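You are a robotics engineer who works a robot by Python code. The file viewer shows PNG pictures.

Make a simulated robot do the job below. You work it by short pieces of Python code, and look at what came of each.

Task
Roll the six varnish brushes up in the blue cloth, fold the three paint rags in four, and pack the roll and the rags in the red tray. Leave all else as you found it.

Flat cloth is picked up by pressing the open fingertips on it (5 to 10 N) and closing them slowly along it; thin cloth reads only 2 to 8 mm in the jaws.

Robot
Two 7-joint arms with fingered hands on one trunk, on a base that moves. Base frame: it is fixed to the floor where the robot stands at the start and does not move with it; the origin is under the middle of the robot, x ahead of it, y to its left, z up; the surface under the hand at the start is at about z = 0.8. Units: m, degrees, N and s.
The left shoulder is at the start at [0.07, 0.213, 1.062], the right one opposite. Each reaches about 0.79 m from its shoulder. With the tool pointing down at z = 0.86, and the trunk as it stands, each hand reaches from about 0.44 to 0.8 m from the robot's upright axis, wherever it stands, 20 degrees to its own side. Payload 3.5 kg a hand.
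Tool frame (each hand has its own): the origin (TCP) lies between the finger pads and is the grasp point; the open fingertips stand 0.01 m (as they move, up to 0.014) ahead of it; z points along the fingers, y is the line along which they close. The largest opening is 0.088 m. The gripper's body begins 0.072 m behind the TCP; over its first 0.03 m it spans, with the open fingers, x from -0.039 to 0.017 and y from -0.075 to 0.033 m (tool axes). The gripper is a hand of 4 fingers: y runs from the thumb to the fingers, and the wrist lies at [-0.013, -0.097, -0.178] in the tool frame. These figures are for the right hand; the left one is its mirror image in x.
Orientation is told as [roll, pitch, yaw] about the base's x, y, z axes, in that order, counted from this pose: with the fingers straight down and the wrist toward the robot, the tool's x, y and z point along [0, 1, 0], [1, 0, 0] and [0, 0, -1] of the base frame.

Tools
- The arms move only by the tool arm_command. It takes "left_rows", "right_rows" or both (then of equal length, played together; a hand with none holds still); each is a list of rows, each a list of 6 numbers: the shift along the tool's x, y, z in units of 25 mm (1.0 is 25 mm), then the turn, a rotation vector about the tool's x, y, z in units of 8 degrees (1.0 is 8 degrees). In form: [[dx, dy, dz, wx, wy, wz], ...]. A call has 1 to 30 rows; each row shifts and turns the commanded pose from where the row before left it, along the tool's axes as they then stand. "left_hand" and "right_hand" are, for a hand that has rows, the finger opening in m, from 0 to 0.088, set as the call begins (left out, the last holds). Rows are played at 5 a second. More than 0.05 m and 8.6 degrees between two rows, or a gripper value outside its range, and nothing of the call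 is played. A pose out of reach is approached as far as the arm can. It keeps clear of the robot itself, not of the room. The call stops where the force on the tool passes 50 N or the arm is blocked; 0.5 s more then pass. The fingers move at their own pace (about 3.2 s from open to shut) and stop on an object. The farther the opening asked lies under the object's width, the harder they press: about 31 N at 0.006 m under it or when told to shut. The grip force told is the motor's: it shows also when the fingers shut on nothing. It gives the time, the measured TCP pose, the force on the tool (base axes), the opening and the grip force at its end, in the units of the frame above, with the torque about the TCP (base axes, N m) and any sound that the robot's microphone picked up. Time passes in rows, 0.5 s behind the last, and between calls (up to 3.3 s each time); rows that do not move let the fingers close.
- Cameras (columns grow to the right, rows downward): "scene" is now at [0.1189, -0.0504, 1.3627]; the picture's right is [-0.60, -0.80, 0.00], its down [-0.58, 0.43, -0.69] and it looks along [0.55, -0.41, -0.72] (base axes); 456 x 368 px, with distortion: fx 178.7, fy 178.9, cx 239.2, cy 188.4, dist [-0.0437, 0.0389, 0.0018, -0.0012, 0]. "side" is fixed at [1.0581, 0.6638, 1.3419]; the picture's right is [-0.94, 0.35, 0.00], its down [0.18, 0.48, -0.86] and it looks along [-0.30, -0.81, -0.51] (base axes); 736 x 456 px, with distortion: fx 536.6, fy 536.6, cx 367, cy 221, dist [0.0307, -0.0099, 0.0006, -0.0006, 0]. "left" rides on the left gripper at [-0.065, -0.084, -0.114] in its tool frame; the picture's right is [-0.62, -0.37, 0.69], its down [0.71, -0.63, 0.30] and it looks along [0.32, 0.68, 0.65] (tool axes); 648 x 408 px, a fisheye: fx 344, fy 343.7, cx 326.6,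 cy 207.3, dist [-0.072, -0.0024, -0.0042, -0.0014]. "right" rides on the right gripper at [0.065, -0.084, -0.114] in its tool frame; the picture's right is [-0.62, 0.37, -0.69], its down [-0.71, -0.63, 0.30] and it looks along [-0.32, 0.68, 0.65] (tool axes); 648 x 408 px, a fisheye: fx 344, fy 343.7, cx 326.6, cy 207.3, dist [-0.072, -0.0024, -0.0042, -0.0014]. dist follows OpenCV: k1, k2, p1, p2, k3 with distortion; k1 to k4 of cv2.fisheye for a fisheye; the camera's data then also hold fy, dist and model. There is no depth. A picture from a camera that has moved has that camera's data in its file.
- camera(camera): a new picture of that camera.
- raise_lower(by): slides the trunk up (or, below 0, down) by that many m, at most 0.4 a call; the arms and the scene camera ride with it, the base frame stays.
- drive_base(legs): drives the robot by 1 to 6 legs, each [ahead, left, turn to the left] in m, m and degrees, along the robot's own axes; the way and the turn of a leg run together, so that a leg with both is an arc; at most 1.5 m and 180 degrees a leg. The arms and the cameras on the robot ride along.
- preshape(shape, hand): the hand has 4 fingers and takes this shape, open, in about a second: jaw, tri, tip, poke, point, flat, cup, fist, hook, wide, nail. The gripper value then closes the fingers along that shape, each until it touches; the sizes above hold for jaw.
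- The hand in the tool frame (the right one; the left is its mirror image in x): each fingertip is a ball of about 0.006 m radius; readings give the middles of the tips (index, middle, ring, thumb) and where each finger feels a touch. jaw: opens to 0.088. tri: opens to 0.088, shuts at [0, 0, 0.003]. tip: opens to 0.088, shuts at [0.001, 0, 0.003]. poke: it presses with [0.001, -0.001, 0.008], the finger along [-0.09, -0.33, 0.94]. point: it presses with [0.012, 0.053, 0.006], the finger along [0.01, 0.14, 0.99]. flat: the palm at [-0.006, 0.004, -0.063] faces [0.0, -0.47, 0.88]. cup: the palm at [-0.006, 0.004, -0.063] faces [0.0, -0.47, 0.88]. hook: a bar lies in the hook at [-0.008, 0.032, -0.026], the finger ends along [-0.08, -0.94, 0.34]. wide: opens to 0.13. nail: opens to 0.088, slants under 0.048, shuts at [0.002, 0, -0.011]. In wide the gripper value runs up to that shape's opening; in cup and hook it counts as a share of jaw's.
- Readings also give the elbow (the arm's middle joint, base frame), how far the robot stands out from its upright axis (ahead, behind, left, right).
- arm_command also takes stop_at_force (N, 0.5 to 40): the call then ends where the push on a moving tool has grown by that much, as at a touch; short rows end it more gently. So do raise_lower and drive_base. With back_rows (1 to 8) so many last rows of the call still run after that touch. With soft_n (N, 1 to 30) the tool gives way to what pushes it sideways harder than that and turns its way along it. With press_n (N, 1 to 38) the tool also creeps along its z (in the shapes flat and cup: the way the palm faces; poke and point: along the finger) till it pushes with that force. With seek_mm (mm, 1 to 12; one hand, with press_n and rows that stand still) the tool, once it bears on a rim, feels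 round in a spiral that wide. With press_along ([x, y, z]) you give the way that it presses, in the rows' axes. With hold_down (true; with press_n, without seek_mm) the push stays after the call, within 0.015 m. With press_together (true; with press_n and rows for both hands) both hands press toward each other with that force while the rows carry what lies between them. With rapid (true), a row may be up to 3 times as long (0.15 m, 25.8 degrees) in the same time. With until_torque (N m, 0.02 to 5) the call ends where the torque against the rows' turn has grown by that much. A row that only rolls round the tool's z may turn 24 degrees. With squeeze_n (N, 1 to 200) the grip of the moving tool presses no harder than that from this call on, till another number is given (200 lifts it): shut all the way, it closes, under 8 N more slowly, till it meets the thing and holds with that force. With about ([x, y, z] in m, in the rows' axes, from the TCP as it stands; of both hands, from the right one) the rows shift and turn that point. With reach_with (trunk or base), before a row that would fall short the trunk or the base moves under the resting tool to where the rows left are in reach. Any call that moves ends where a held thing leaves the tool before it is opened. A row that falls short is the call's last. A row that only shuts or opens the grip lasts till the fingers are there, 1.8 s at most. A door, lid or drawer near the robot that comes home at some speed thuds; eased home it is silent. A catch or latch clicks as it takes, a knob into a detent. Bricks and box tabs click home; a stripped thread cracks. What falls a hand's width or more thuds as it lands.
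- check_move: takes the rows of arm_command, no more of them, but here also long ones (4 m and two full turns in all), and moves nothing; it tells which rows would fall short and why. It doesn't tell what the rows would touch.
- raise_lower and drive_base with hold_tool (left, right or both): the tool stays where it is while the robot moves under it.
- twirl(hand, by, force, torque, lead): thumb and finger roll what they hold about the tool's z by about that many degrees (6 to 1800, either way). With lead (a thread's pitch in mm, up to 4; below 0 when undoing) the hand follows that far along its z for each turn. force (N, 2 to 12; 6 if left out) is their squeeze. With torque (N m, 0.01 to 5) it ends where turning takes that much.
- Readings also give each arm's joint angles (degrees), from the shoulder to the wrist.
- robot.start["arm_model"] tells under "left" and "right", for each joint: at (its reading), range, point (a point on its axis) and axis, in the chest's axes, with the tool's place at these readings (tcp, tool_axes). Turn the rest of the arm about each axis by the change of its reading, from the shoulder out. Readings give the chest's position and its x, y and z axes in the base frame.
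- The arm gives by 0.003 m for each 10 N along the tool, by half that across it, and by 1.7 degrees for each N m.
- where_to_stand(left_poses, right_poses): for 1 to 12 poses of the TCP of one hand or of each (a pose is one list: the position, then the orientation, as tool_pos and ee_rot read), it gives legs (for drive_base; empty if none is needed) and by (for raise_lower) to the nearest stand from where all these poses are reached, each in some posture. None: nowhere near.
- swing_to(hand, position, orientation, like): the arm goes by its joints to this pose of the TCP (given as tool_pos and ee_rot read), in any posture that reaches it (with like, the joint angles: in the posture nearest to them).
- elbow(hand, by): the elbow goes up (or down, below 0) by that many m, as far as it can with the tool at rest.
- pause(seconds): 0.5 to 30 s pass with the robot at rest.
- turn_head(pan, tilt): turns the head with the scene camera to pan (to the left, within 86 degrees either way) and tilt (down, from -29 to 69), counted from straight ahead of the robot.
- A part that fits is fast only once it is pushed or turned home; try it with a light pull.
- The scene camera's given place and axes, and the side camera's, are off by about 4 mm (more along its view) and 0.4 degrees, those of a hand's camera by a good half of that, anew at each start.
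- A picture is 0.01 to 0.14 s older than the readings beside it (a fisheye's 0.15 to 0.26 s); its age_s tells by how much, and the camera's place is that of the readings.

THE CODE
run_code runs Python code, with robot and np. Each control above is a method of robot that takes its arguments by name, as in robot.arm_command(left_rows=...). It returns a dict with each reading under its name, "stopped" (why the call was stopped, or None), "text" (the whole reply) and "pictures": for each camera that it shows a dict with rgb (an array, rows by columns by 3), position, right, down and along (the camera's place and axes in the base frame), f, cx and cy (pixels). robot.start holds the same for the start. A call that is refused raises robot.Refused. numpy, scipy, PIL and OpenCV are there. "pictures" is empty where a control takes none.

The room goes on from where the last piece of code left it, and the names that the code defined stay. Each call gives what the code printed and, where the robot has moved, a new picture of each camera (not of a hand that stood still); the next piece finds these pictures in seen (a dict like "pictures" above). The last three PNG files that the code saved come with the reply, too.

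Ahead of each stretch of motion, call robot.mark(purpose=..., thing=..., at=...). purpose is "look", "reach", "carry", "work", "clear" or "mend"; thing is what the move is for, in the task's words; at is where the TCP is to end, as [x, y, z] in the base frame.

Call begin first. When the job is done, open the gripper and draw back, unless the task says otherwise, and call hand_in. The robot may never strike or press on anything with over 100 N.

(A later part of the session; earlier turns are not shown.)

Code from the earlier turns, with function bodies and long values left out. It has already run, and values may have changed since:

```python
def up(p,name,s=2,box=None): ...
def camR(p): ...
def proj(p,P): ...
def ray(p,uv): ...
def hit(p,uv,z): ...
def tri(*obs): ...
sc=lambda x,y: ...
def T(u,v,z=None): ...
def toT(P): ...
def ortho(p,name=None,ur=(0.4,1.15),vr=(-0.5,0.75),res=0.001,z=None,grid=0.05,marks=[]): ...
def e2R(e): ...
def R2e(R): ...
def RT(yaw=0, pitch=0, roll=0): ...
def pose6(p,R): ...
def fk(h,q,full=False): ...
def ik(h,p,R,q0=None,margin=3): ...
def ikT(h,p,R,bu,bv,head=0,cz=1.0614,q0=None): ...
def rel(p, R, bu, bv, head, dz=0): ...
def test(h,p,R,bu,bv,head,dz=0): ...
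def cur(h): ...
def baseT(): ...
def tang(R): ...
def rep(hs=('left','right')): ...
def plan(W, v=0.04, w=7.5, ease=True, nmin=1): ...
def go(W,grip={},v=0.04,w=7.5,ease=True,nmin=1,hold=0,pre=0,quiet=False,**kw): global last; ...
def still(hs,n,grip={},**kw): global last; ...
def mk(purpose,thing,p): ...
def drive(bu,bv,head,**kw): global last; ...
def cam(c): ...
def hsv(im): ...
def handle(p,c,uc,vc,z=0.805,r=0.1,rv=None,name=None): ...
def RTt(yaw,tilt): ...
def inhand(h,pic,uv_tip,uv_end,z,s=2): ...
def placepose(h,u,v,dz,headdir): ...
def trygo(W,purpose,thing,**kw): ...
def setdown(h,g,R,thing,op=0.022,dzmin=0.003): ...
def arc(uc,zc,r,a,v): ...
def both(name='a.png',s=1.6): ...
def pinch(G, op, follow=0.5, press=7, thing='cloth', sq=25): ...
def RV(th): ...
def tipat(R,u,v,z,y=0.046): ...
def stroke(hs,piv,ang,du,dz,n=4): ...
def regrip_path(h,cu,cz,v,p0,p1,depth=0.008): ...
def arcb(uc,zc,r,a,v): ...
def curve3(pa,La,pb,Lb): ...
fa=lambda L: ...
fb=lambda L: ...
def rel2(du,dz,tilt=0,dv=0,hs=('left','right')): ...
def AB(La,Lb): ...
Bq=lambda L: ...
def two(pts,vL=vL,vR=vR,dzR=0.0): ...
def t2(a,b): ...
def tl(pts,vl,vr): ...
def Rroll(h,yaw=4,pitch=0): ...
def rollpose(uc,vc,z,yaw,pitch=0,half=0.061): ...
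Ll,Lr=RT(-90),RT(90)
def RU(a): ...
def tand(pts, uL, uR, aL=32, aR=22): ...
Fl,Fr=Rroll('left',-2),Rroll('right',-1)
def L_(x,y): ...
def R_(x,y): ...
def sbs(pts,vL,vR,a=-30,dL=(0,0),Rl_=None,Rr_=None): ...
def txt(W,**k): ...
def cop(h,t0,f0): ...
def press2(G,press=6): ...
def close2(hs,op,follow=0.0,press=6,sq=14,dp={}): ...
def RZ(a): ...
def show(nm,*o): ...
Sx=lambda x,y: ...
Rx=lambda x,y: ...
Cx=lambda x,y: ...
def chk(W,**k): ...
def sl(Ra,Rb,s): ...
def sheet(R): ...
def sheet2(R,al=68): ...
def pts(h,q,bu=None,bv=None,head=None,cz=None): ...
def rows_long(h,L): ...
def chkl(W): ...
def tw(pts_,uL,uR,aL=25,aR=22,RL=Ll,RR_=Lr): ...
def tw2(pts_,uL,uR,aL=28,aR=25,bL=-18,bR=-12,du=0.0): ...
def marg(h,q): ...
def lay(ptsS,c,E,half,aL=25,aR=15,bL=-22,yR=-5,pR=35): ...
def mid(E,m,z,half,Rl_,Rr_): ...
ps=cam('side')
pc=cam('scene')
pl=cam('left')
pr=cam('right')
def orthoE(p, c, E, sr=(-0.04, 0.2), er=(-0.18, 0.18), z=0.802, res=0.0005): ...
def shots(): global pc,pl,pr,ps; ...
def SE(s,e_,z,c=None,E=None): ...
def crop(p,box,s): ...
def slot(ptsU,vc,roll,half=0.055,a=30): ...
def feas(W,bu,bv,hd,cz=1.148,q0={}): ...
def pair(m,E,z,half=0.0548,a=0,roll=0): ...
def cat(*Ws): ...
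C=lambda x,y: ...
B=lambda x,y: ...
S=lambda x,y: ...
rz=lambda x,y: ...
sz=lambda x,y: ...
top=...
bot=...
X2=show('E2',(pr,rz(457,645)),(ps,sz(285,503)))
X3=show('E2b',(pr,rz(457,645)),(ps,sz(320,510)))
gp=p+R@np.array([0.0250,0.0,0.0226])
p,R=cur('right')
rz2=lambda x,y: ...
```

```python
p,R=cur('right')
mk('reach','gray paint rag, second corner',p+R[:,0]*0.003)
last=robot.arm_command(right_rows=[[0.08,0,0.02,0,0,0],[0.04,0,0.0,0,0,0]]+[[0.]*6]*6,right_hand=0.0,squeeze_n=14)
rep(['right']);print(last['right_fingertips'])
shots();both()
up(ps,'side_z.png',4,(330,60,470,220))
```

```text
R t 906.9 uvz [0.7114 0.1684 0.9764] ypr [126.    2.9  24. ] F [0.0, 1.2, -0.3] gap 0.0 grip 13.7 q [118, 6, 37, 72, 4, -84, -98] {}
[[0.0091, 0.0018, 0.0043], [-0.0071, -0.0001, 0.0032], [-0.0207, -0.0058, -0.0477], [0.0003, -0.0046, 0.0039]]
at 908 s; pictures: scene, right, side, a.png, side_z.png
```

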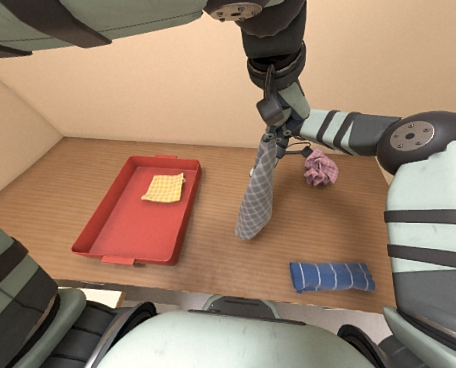

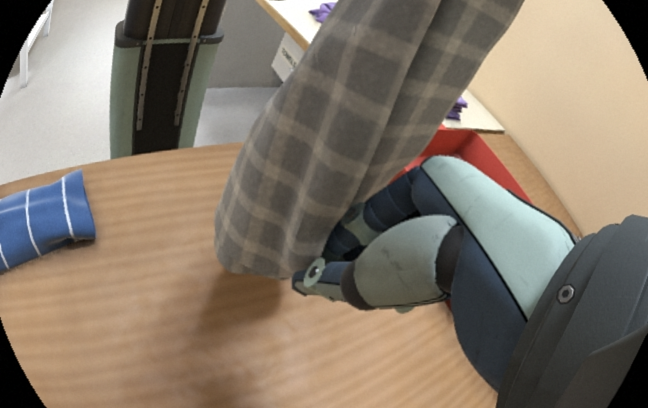

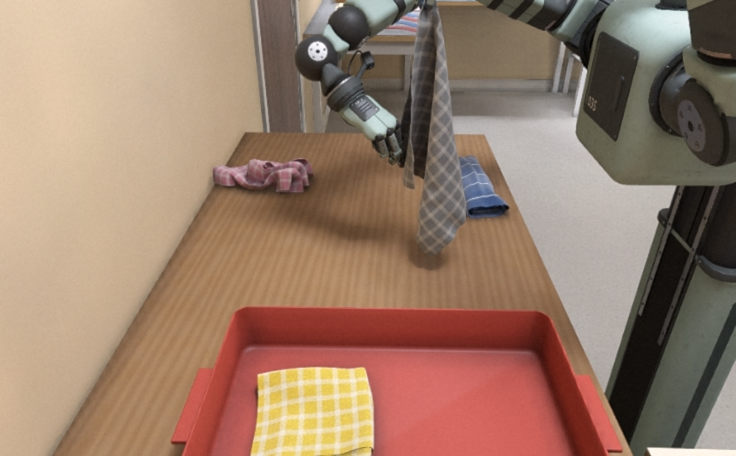

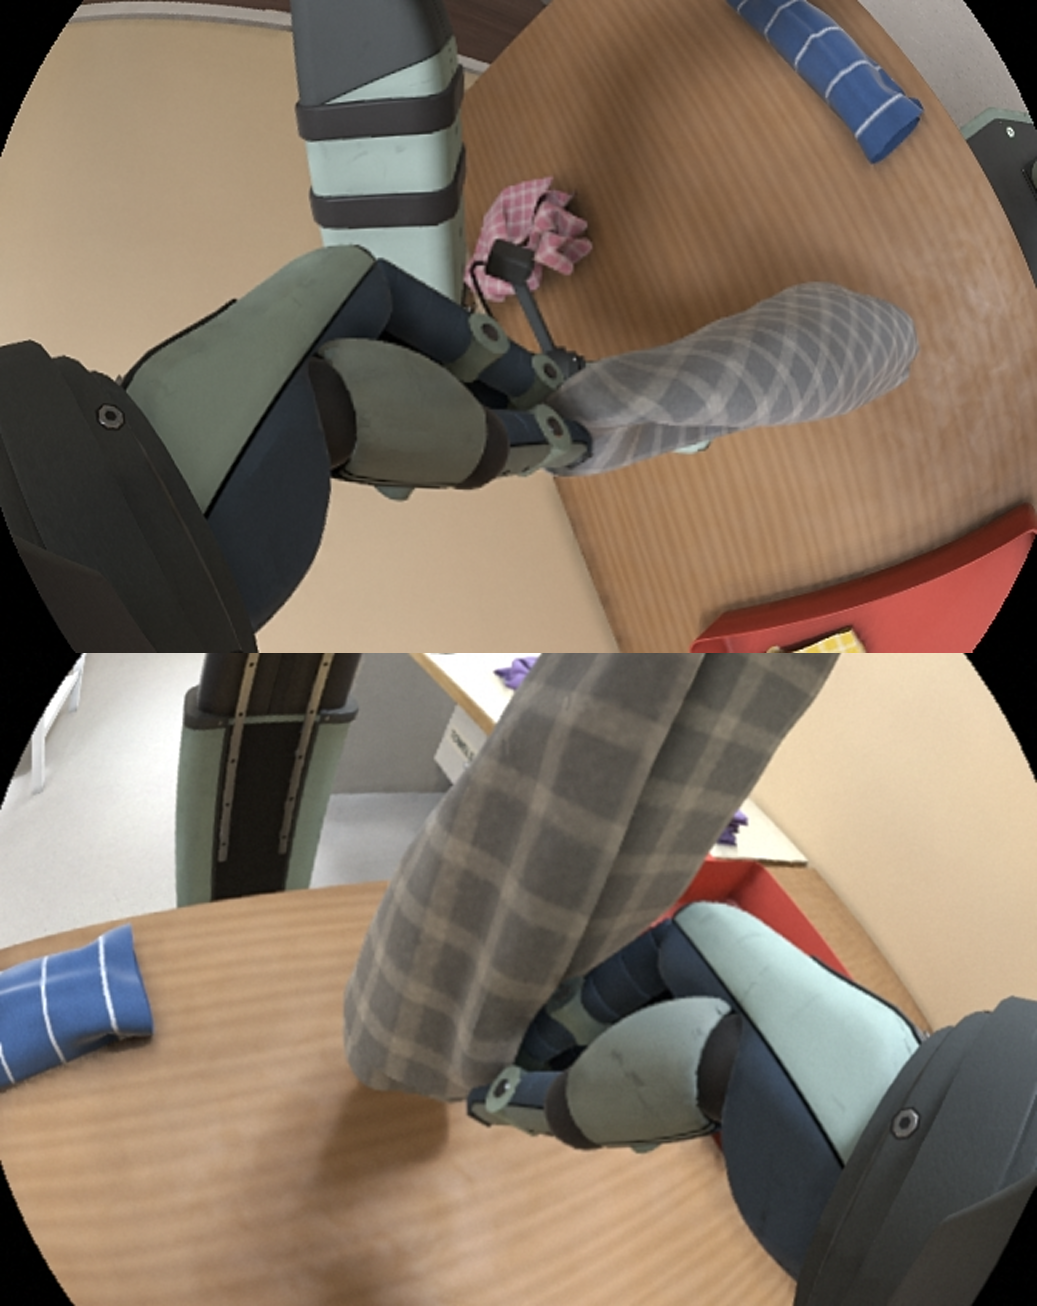

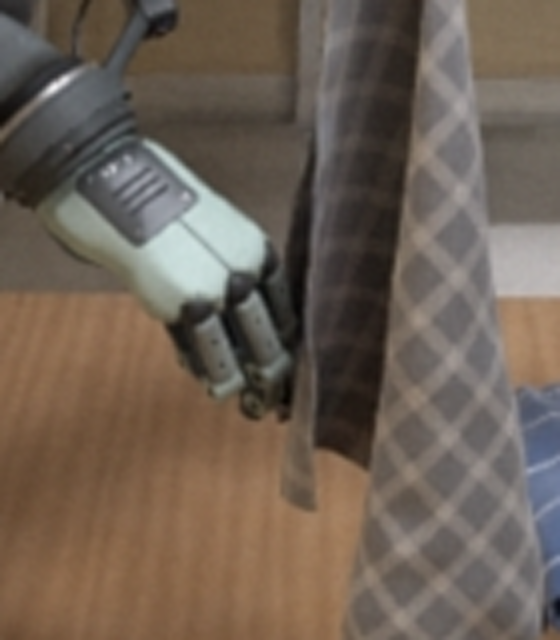

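```python
def ypr_(R):
    M=(RT(0,0,0).T@R)
    best=None
    from scipy.optimize import least_squares
    for y0 in (-120,0,120):
        r=least_squares(lambda a:(RT(*a)-R).ravel(),[y0,0,0])
        if best is None or r.cost<best.cost: best=r
    return best.x.round(1)
for nm,R in (('Ll',Ll),('Lr',Lr),('Fl',Fl),('Fr',Fr),('layL0',RZ(60)@RV(-22)@Ll),('layL1',RZ(60)@RU(25)@RV(-22)@Ll)): print(nm,ypr_(R))
def lay2(ptsS,c,E,half,aL=25,bL=-22,yR=-60,aR=22,rR=-8):
    e=np.array([np.cos(np.radians(E)),np.sin(np.radians(E))]);n=np.array([-e[1],e[0]]);W={'left':[],'right':[]}
    for s,z,k in ptsS:
        m=np.array(c)+s*n
        W['left'].append((T(*(m+half*e),z),RZ(E)@RU(aL*k)@RV(bL)@Ll))
        W['right'].append((T(*(m-half*e),z),RZ(E)@RT(yR,-aR*k,rR)))
    return W
cG=(0.84,0.19);EG=60
P1=[(-0.057,1.10,0),(-0.045,1.073,0),(0.018,1.052,0),(0.078,1.02,0),(0.128,0.975,0),(0.155,0.935,0)]
P2=[(0.122,0.922,.1),(0.090,0.90,.45),(0.066,0.865,.8),(0.052,0.825,1)]
Wf=lay2(P1+P2,cG,EG,0.118)
RL0=cur('left')[1];RL1=Wf['left'][0][1]
Ws={'left':[(T(0.74,0.225,1.22),sl(RL0,RL1,0.25)),(T(0.83,0.26,1.19),sl(RL0,RL1,0.55)),(T(0.91,0.27,1.135),sl(RL0,RL1,0.85))],
    'right':[(T(0.735,0.125,1.005),RT(98,2,17)),(T(0.765,0.085,1.055),RT(60,1,7)),(T(0.80,0.068,1.09),RT(22,0,-3))]}
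W=cat(Ws,Wf)
for a,b in zip(W['left'],W['right']): print(toT(a[0]).round(3),toT(b[0]).round(3),np.linalg.norm(a[0]-b[0]).round(3))
print(chkl(W))
```

```text
Ll [-90.  -0.  -0.]
Lr [90.  0. -0.]
Fl [-9. -0. -7.]
Fr [ 9. -0.  7.]
layL0 [-30.   0.  22.]
layL1 [-30. -25.  22.]
[0.74  0.225 1.22 ] [0.735 0.125 1.005] 0.237
[0.83 0.26 1.19] [0.765 0.085 1.055] 0.23
[0.91  0.27  1.135] [0.8   0.068 1.09 ] 0.234
[0.948 0.264 1.1  ] [0.83  0.059 1.1  ] 0.236
[0.938 0.27  1.073] [0.82  0.065 1.073] 0.236
[0.883 0.301 1.052] [0.765 0.097 1.052] 0.236
[0.831 0.331 1.02 ] [0.713 0.127 1.02 ] 0.236
[0.788 0.356 0.975] [0.67  0.152 0.975] 0.236
[0.765 0.37  0.935] [0.647 0.165 0.935] 0.236
[0.793 0.353 0.922] [0.675 0.149 0.922] 0.236
[0.821 0.337 0.9  ] [0.703 0.133 0.9  ] 0.236
[0.842 0.325 0.865] [0.724 0.121 0.865] 0.236
[0.854 0.318 0.825] [0.736 0.114 0.825] 0.236
(True, '')
at 908 s; pictures: scene, side
```

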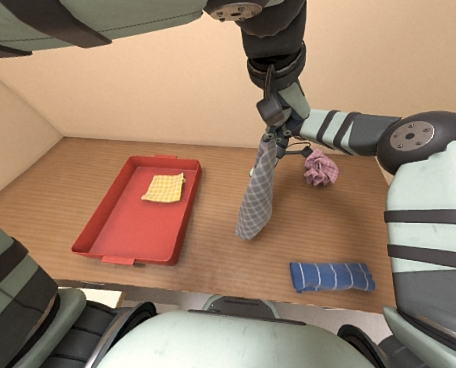

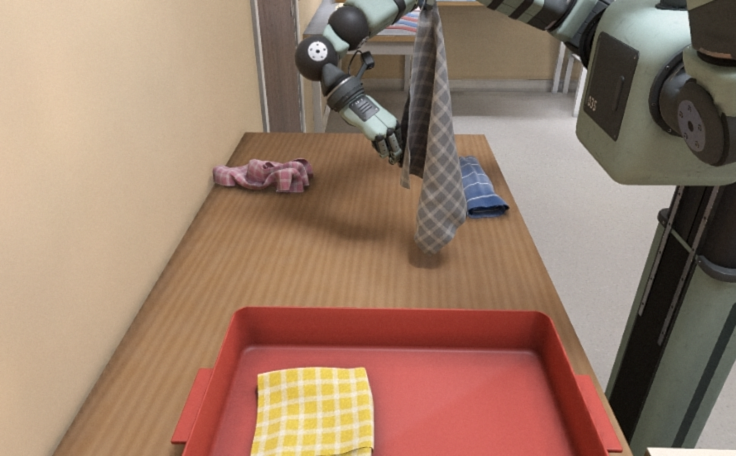

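```python
W=cat(Ws,lay2(P1[:1],cG,EG,0.118))
ok=trygo(W,'work','gray paint rag, spread it',v=0.022,w=6.5)
shots();both()
```

```text
L t 913.8 uvz [0.9482 0.2648 1.1005] ypr [-29.7  -0.   22.3] F [-1.3, -1.4, -0.7] gap 0.0 grip 14.3 q [129, -4, 44, 57, 45, -21, -56] {}
R t 913.8 uvz [0.8307 0.0586 1.0997] ypr [ 0.1 -0.4 -7.8] F [0.7, 1.4, -0.3] gap 0.0 grip 13.6 q [147, 17, 44, 98, 55, -12, -18] {}
at 915 s; pictures: scene, right, left, side, a.png
```

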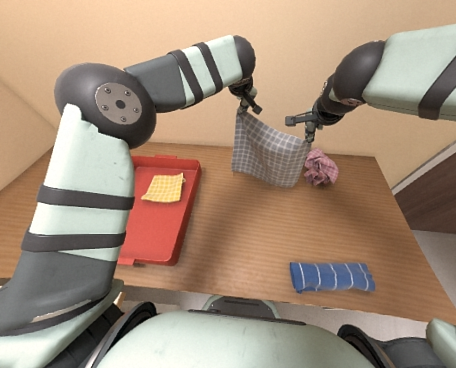

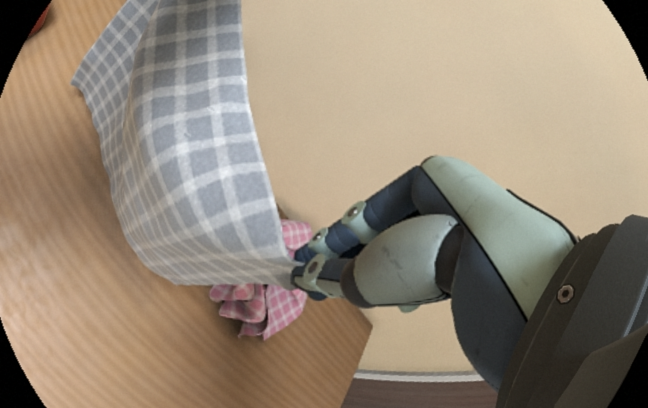

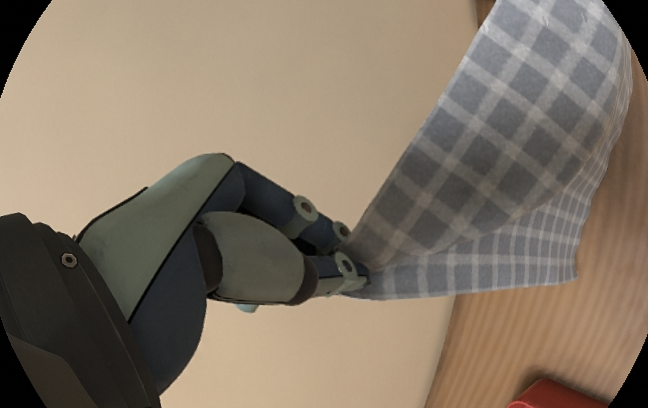

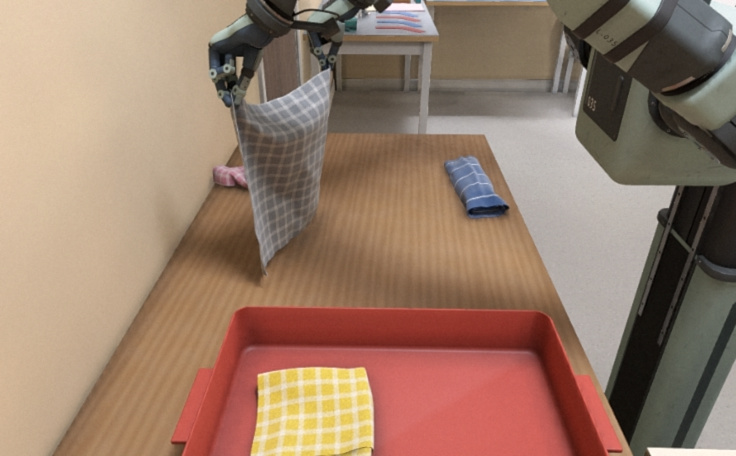

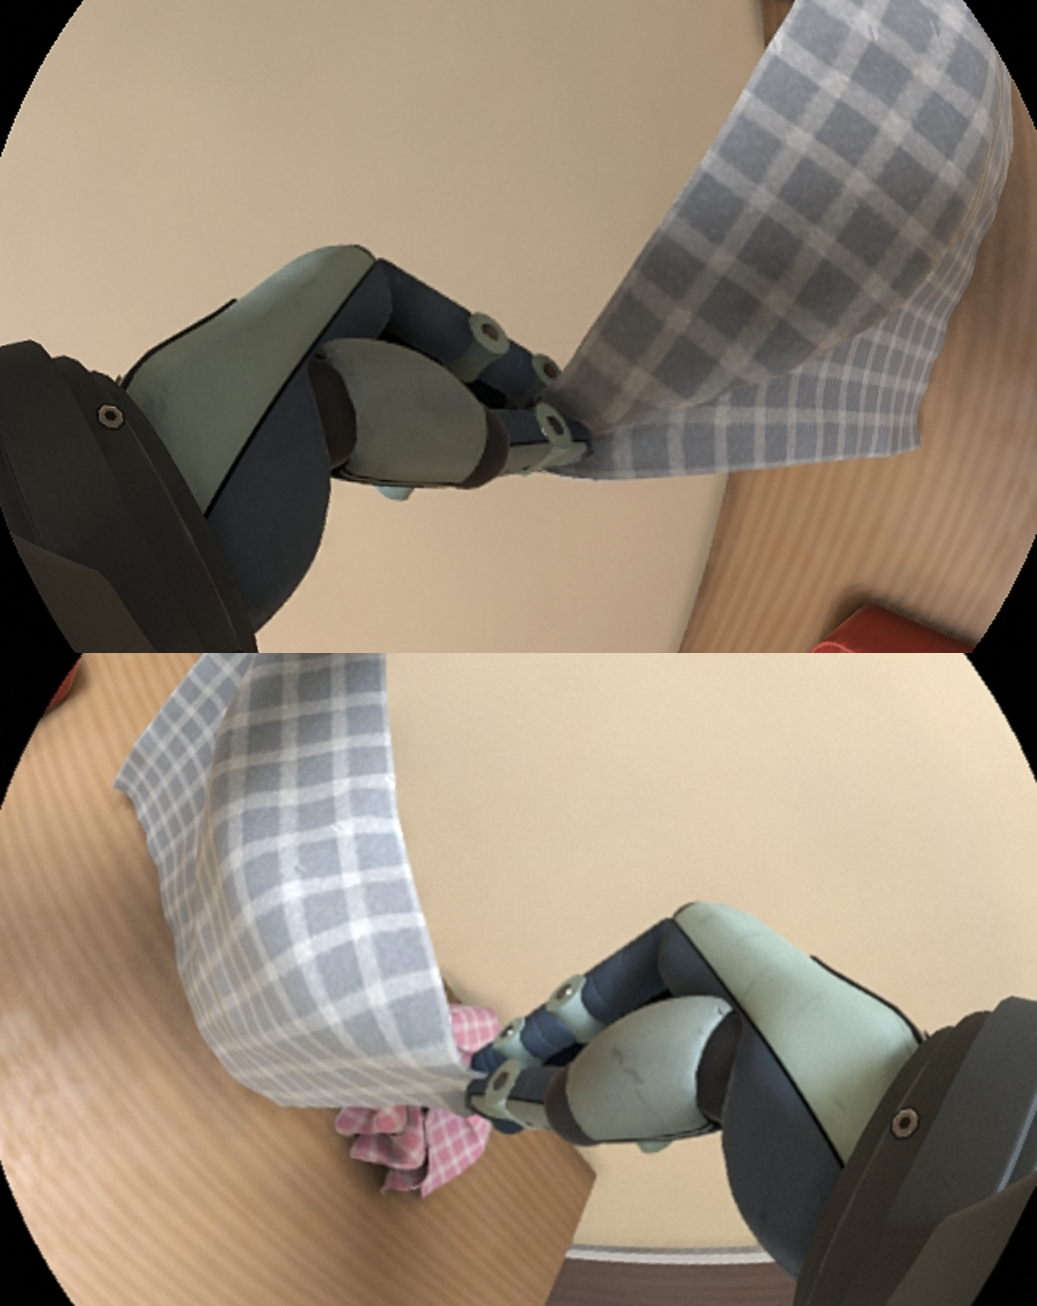

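```python
up(ps,'side_z.png',4,(200,50,360,300))
up(pc,'scene_z.png',8,(220,90,330,200))
A=show('BL',(ps,(264,274)),(pl,L_(920,448)),(pr,R_(114,785)))
B=show('BR',(ps,(316,216)),(pr,R_(283,1105)))
```

```text
BL [0.9225 0.3014 0.8238] [0.0022 0.0053 0.0049]
BR [ 0.8857 -0.0063  0.7614] [0.0111 0.0111]
at 915 s; pictures: side_z.png, scene_z.png
```

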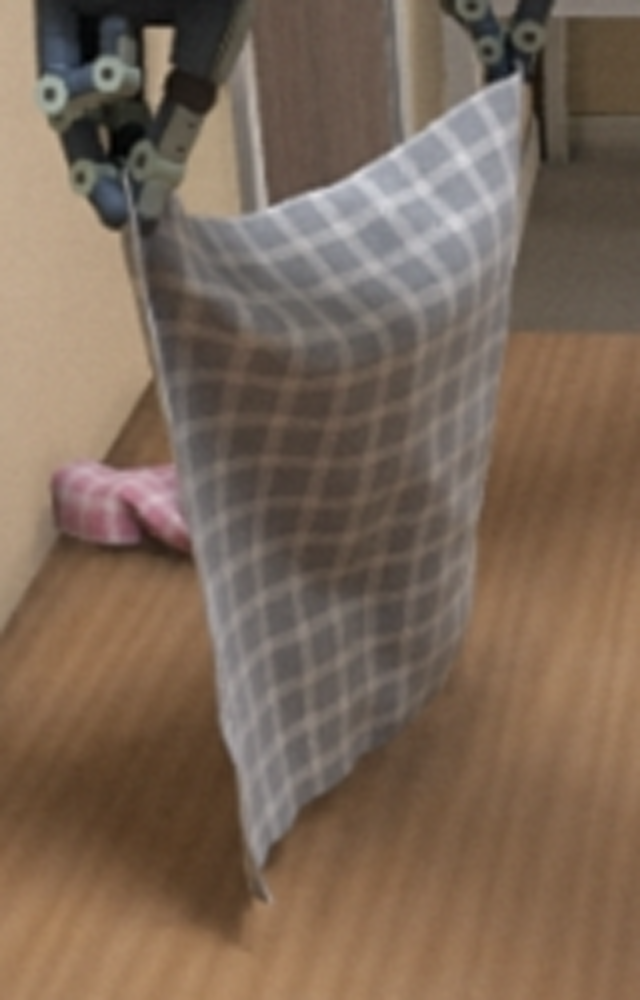

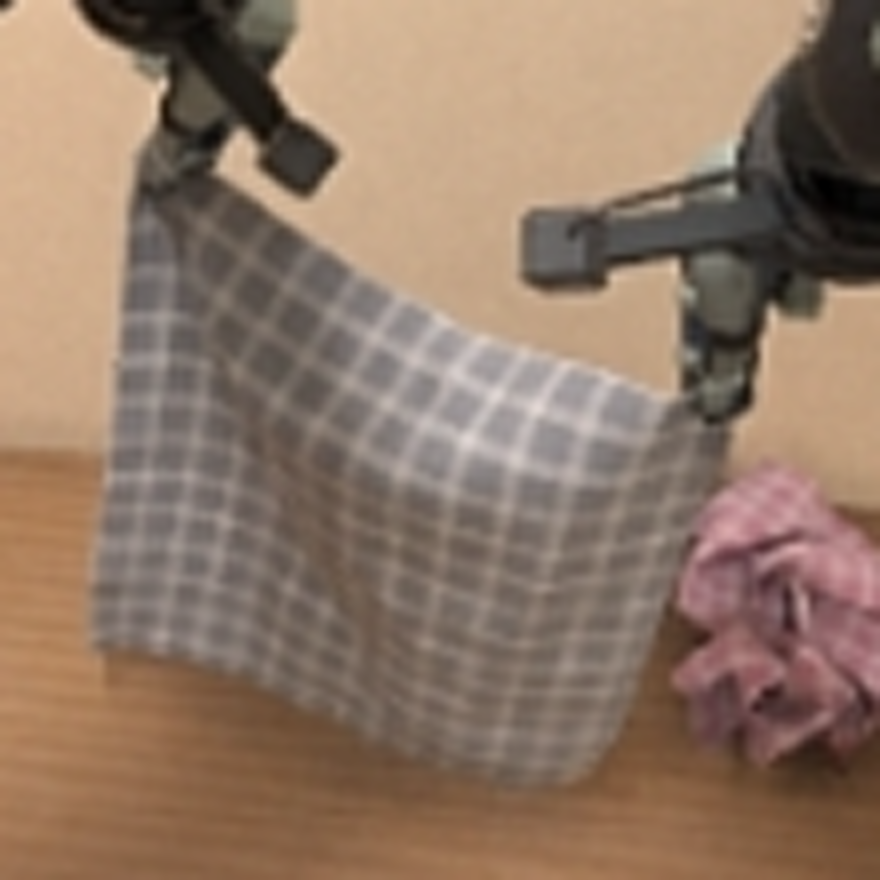

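```python
W=lay2([(-0.055,1.090,0)],cG,EG,0.1255,rR=-14)
ok=trygo(W,'work','gray paint rag, spread it',v=0.006,hold=2)
shots();both()
up(ps,'side_z.png',4,(200,50,360,300))
up(pc,'scene_z.png',8,(220,90,330,200))
```

```text
L t 917.2 uvz [0.9501 0.2712 1.09  ] ypr [-30.1   0.2  21.9] F [-0.9, -1.8, -0.4] gap 0.0 grip 13.9 q [128, -2, 44, 59, 44, -19, -56] {}
R t 917.2 uvz [0.8249 0.0539 1.0905] ypr [ -0.3   0.1 -14. ] F [0.2, 1.0, -0.4] gap 0.0 grip 13.4 q [148, 13, 43, 100, 57, -10, -17] {}
at 917 s; pictures: scene, right, left, side, a.png, side_z.png, scene_z.png
```

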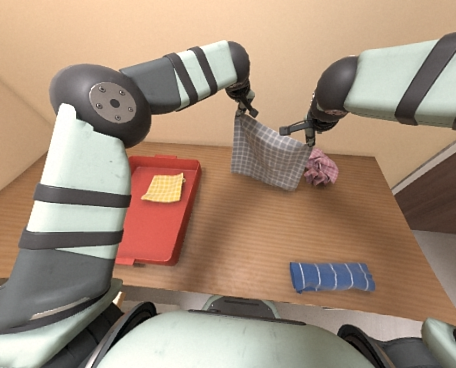

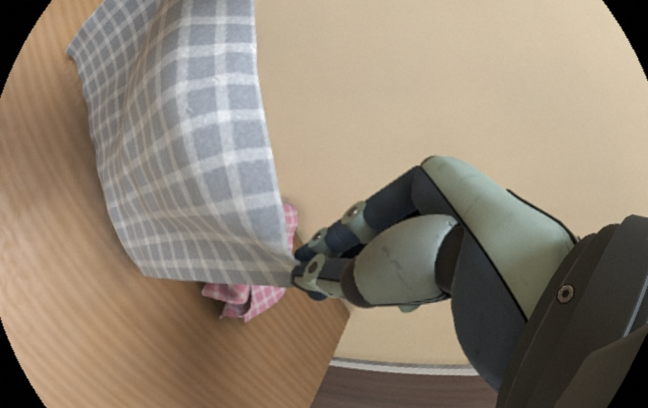

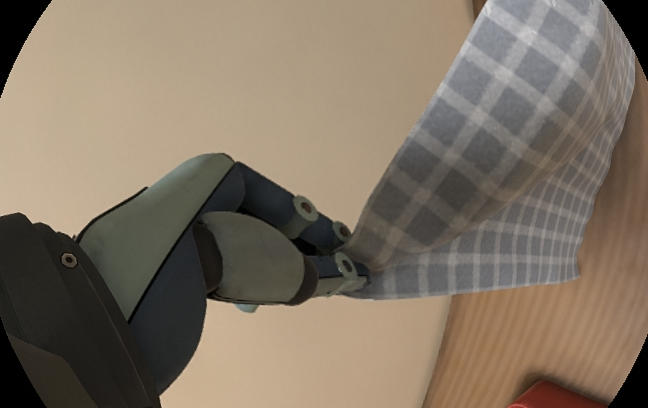

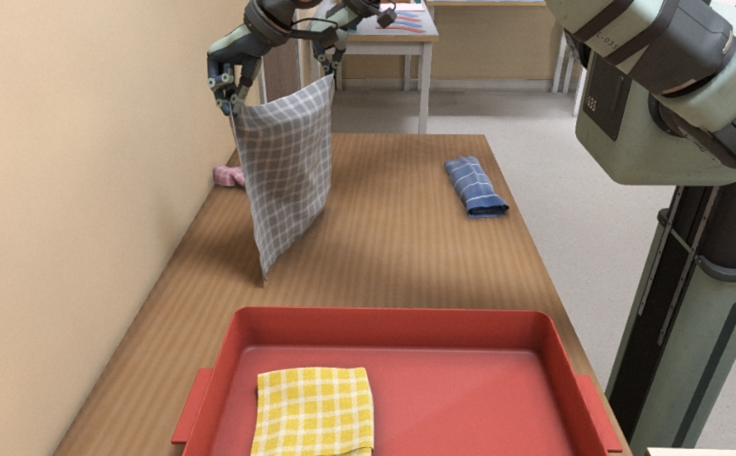

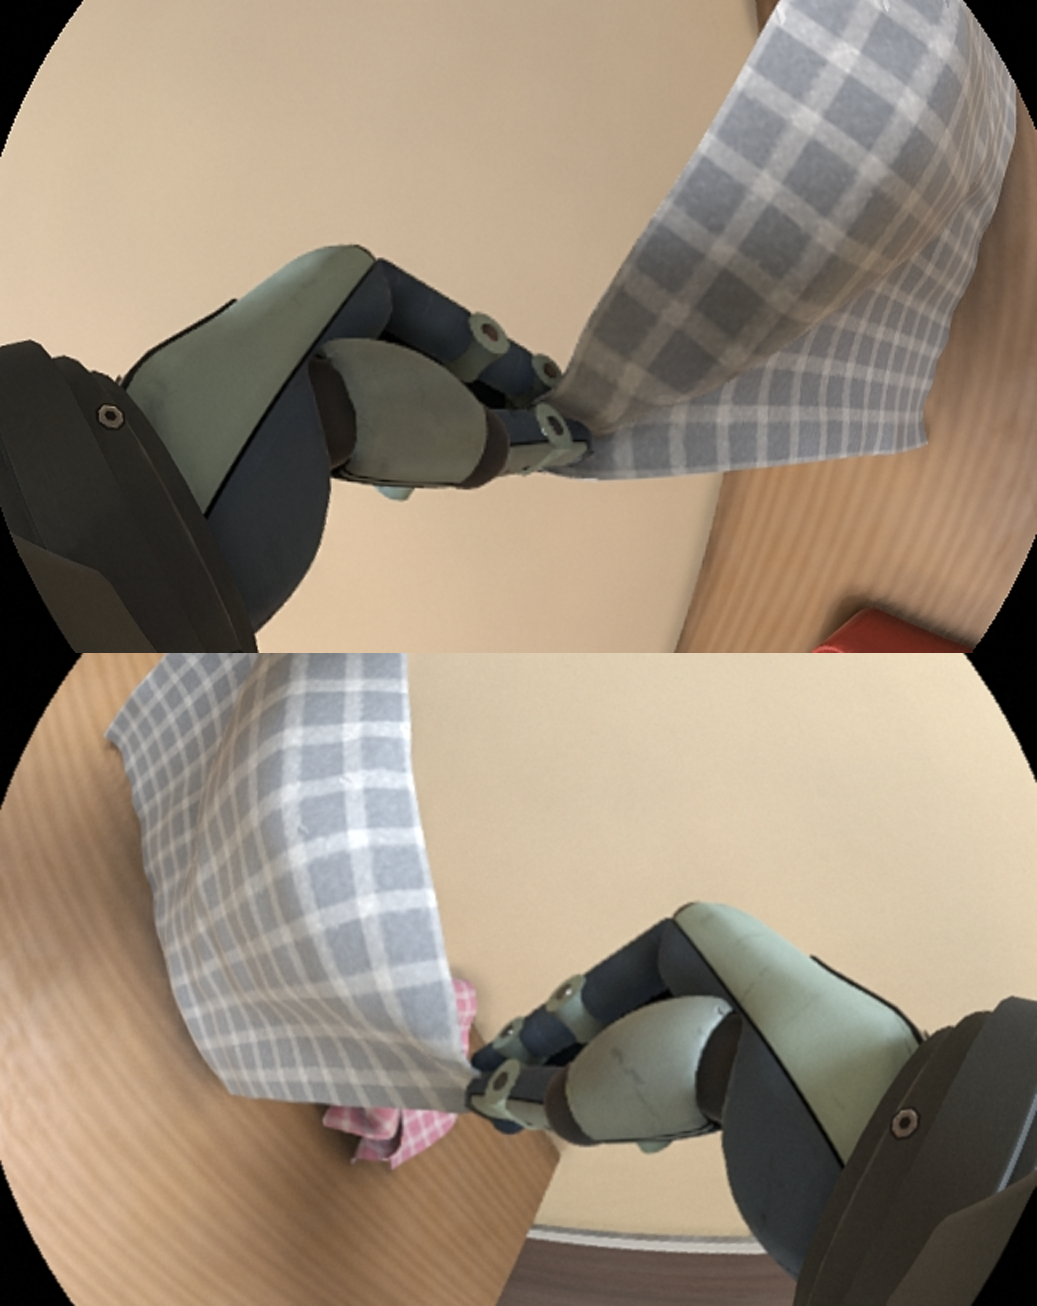

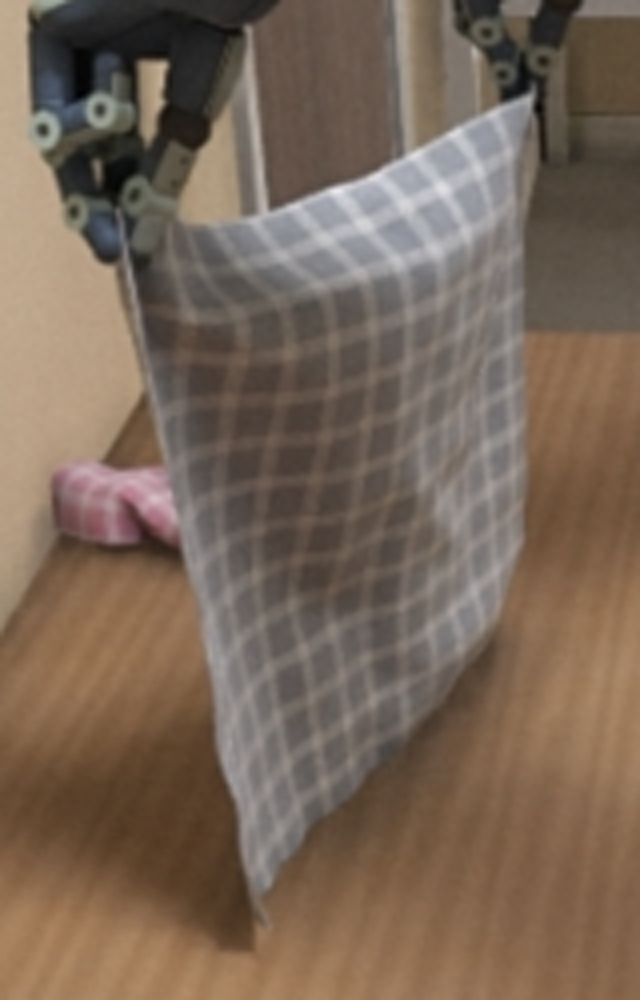

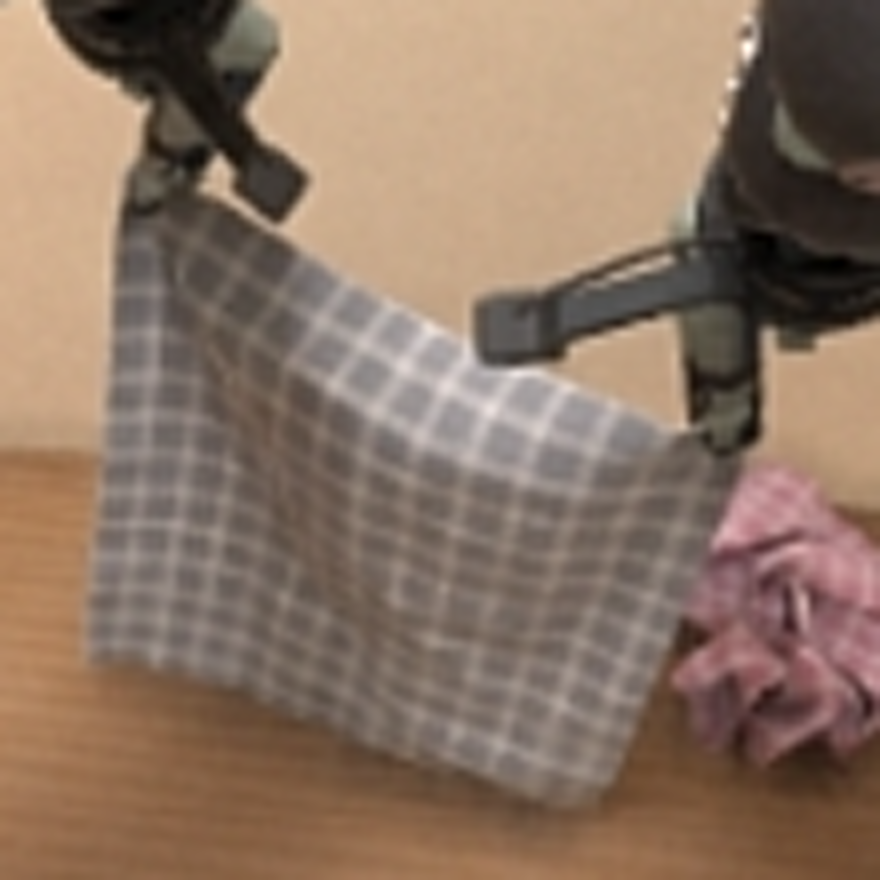

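```python
A=show('BL',(ps,(200+267/4,50+930/4)),(pl,L_(928,445)),(pr,R_(106,738)))
B=show('BR',(ps,(200+524/4,50+545/4)),(pr,R_(229,1092)))
P1b=[(-0.035,1.076,0),(0.020,1.055,0),(0.078,1.022,0),(0.128,0.976,0),(0.155,0.935,0)]
W=lay2(P1b,cG,EG,0.1255,rR=-14)
ok=trygo(W,'work','gray paint rag, first fold',v=0.016)
shots();both()
```

```text
BL [0.921  0.3022 0.8082] [0.0005 0.0061 0.0059]
BR [0.8378 0.027  0.8472] [0.001 0.001]
L t 922.0 uvz [0.7684 0.3758 0.9357] ypr [-30.1  -0.1  22. ] F [-1.3, -1.7, -0.1] gap 0.0 grip 13.8 q [131, 27, 41, 125, 44, 27, -41] {}
R t 922.0 uvz [0.6429 0.1582 0.9348] ypr [  0.4   0.3 -14. ] F [0.2, 0.9, -0.3] gap 0.0 grip 13.8 q [140, -12, 59, 135, 64, 6, 43] {}
at 922 s; pictures: scene, right, left, side, a.png
```

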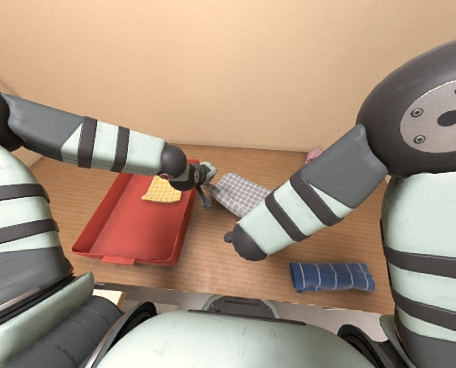

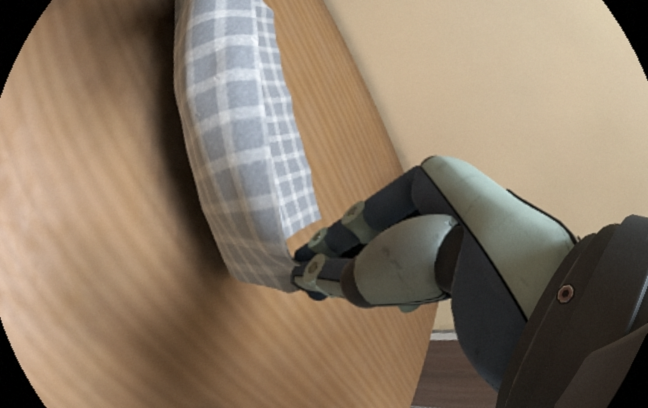

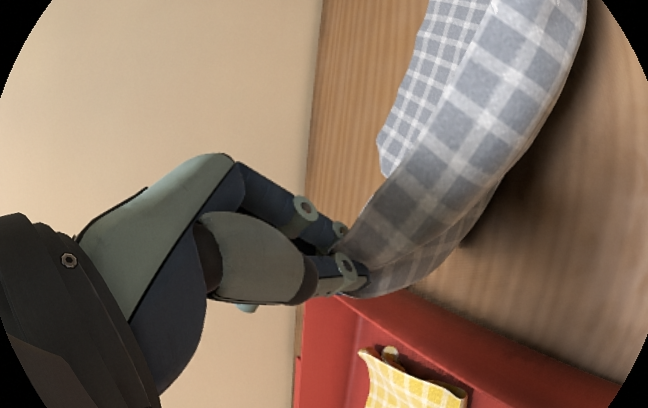

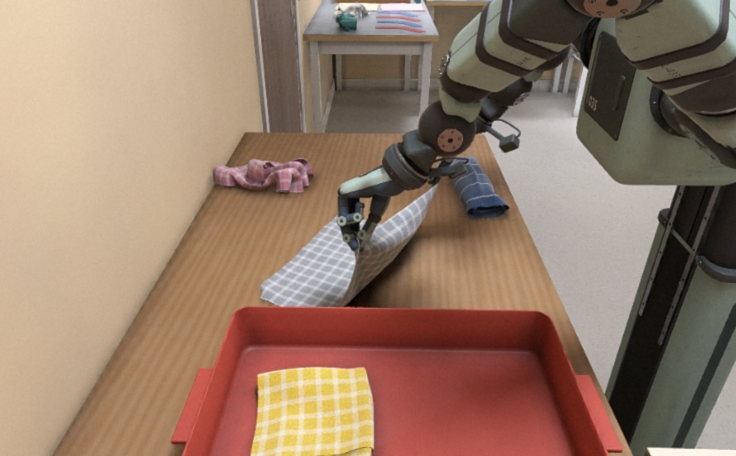

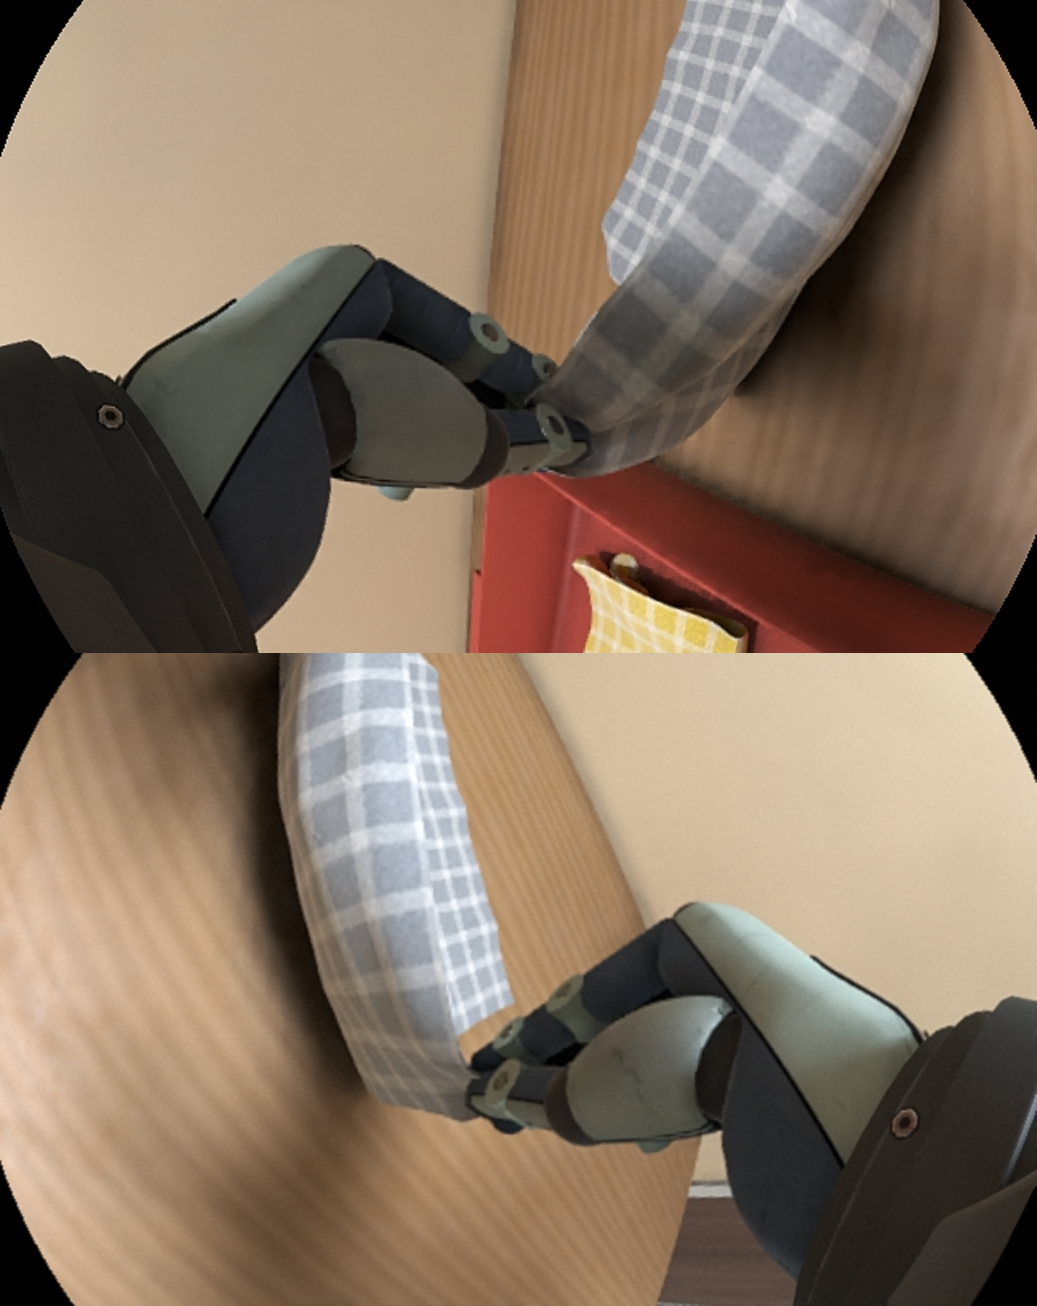

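```python
from PIL import Image
ims=[orthoE(p,cG,EG,sr=(-0.09,0.13)) for p in (pl,pr,ps)]
Image.fromarray(np.hstack(ims)).save('o.png')
up(ps,'side_z.png',6,(245,200,385,320))
up(pl,'l_z.png',5,(340,90,440,210))
```

```text
at 922 s; pictures: o.png, side_z.png, l_z.png
```

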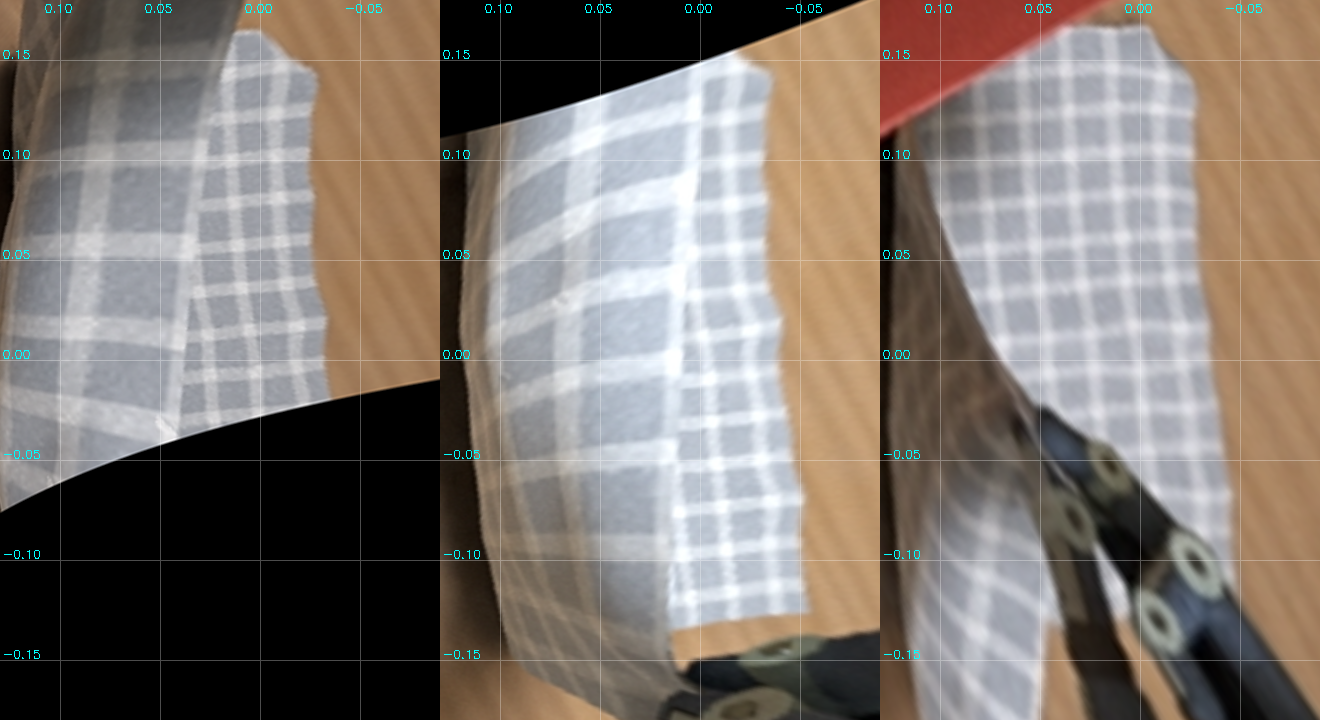

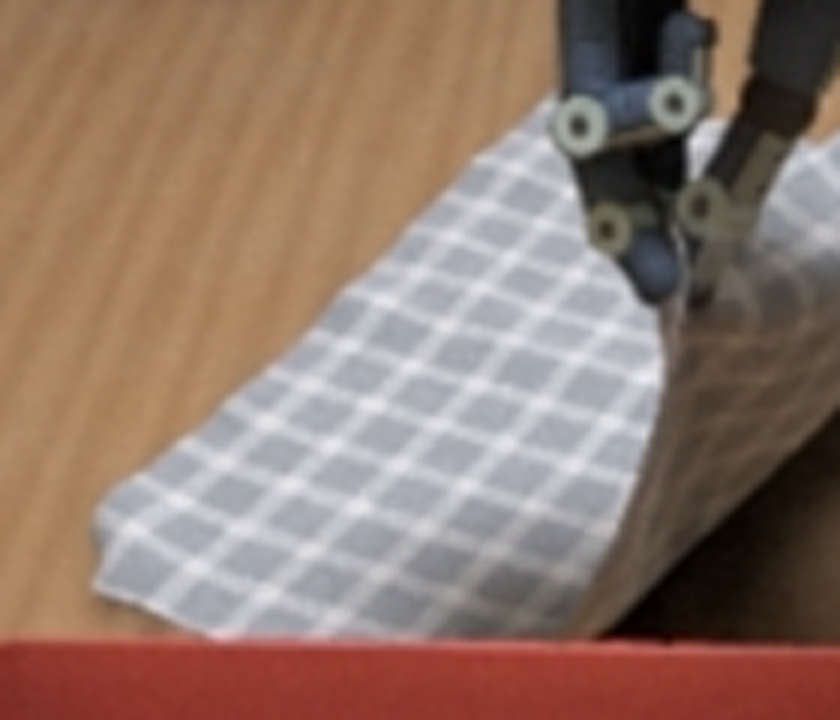

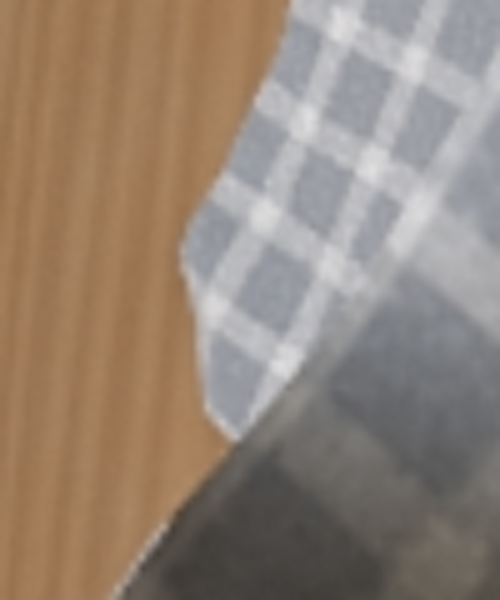

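```python
for P in ([(0.172,0.985,0),(0.185,1.005,0),(0.205,0.97,0),(0.208,0.938,0)],[(0.165,0.99,0),(0.17,1.02,0),(0.19,0.98,0),(0.195,0.938,0)]):
    W=lay2(P,cG,EG,0.1255,rR=-14);print(chkl(W),[ (toT(a[0]).round(3).tolist(),toT(b[0]).round(3).tolist()) for a,b in zip(W['left'],W['right'])])
```

```text
(False, "right hand would fall short: row 3, 4 (row 3: the arm would meet the robot's body; short by 0.004 m and 0.0 degrees; the last pose is in reach with the trunk moved by -0.1 m; with reach_with the robot") [([0.754, 0.385, 0.985], [0.628, 0.167, 0.985]), ([0.743, 0.391, 1.005], [0.617, 0.174, 1.005]), ([0.725, 0.401, 0.97], [0.6, 0.184, 0.97]), ([0.723, 0.403, 0.938], [0.597, 0.185, 0.938])]
(True, '') [([0.76, 0.381, 0.99], [0.634, 0.164, 0.99]), ([0.756, 0.384, 1.02], [0.63, 0.166, 1.02]), ([0.738, 0.394, 0.98], [0.613, 0.176, 0.98]), ([0.734, 0.396, 0.938], [0.608, 0.179, 0.938])]
at 922 s; pictures: scene, side
```

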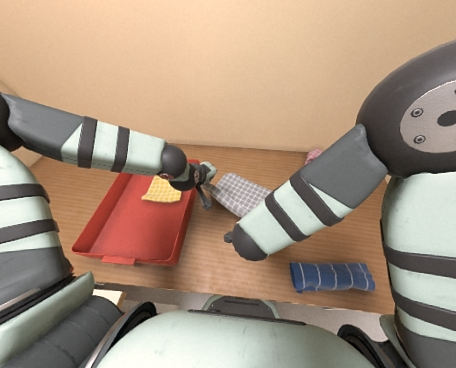

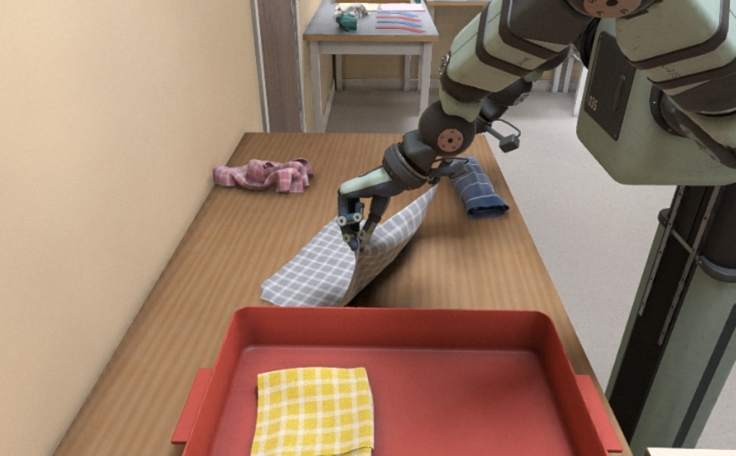

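```python
W=lay2([(0.165,0.98,0),(0.174,1.005,0)],cG,EG,0.1255,rR=-14)
ok=trygo(W,'mend','gray paint rag, tucked corner',v=0.012)
shots()
ims=[orthoE(p,cG,EG,sr=(-0.06,0.16)) for p in (pl,pr,ps)]
Image.fromarray(np.hstack(ims)).save('o.png')
up(ps,'side_z.png',6,(255,190,395,320))
```

```text
L t 923.9 uvz [0.7518 0.386  1.0044] ypr [-30.1  -0.1  22. ] F [-1.0, -1.2, -0.3] gap 0.0 grip 13.9 q [144, 31, 43, 130, 48, 16, -39] {}
R t 923.9 uvz [0.627  0.1686 1.0051] ypr [ -0.   -0.1 -14. ] F [-0.1, 0.7, -1.0] gap 0.0 grip 13.8 q [151, -6, 68, 135, 65, -9, 38] {}
at 924 s; pictures: scene, right, left, side, o.png, side_z.png
```

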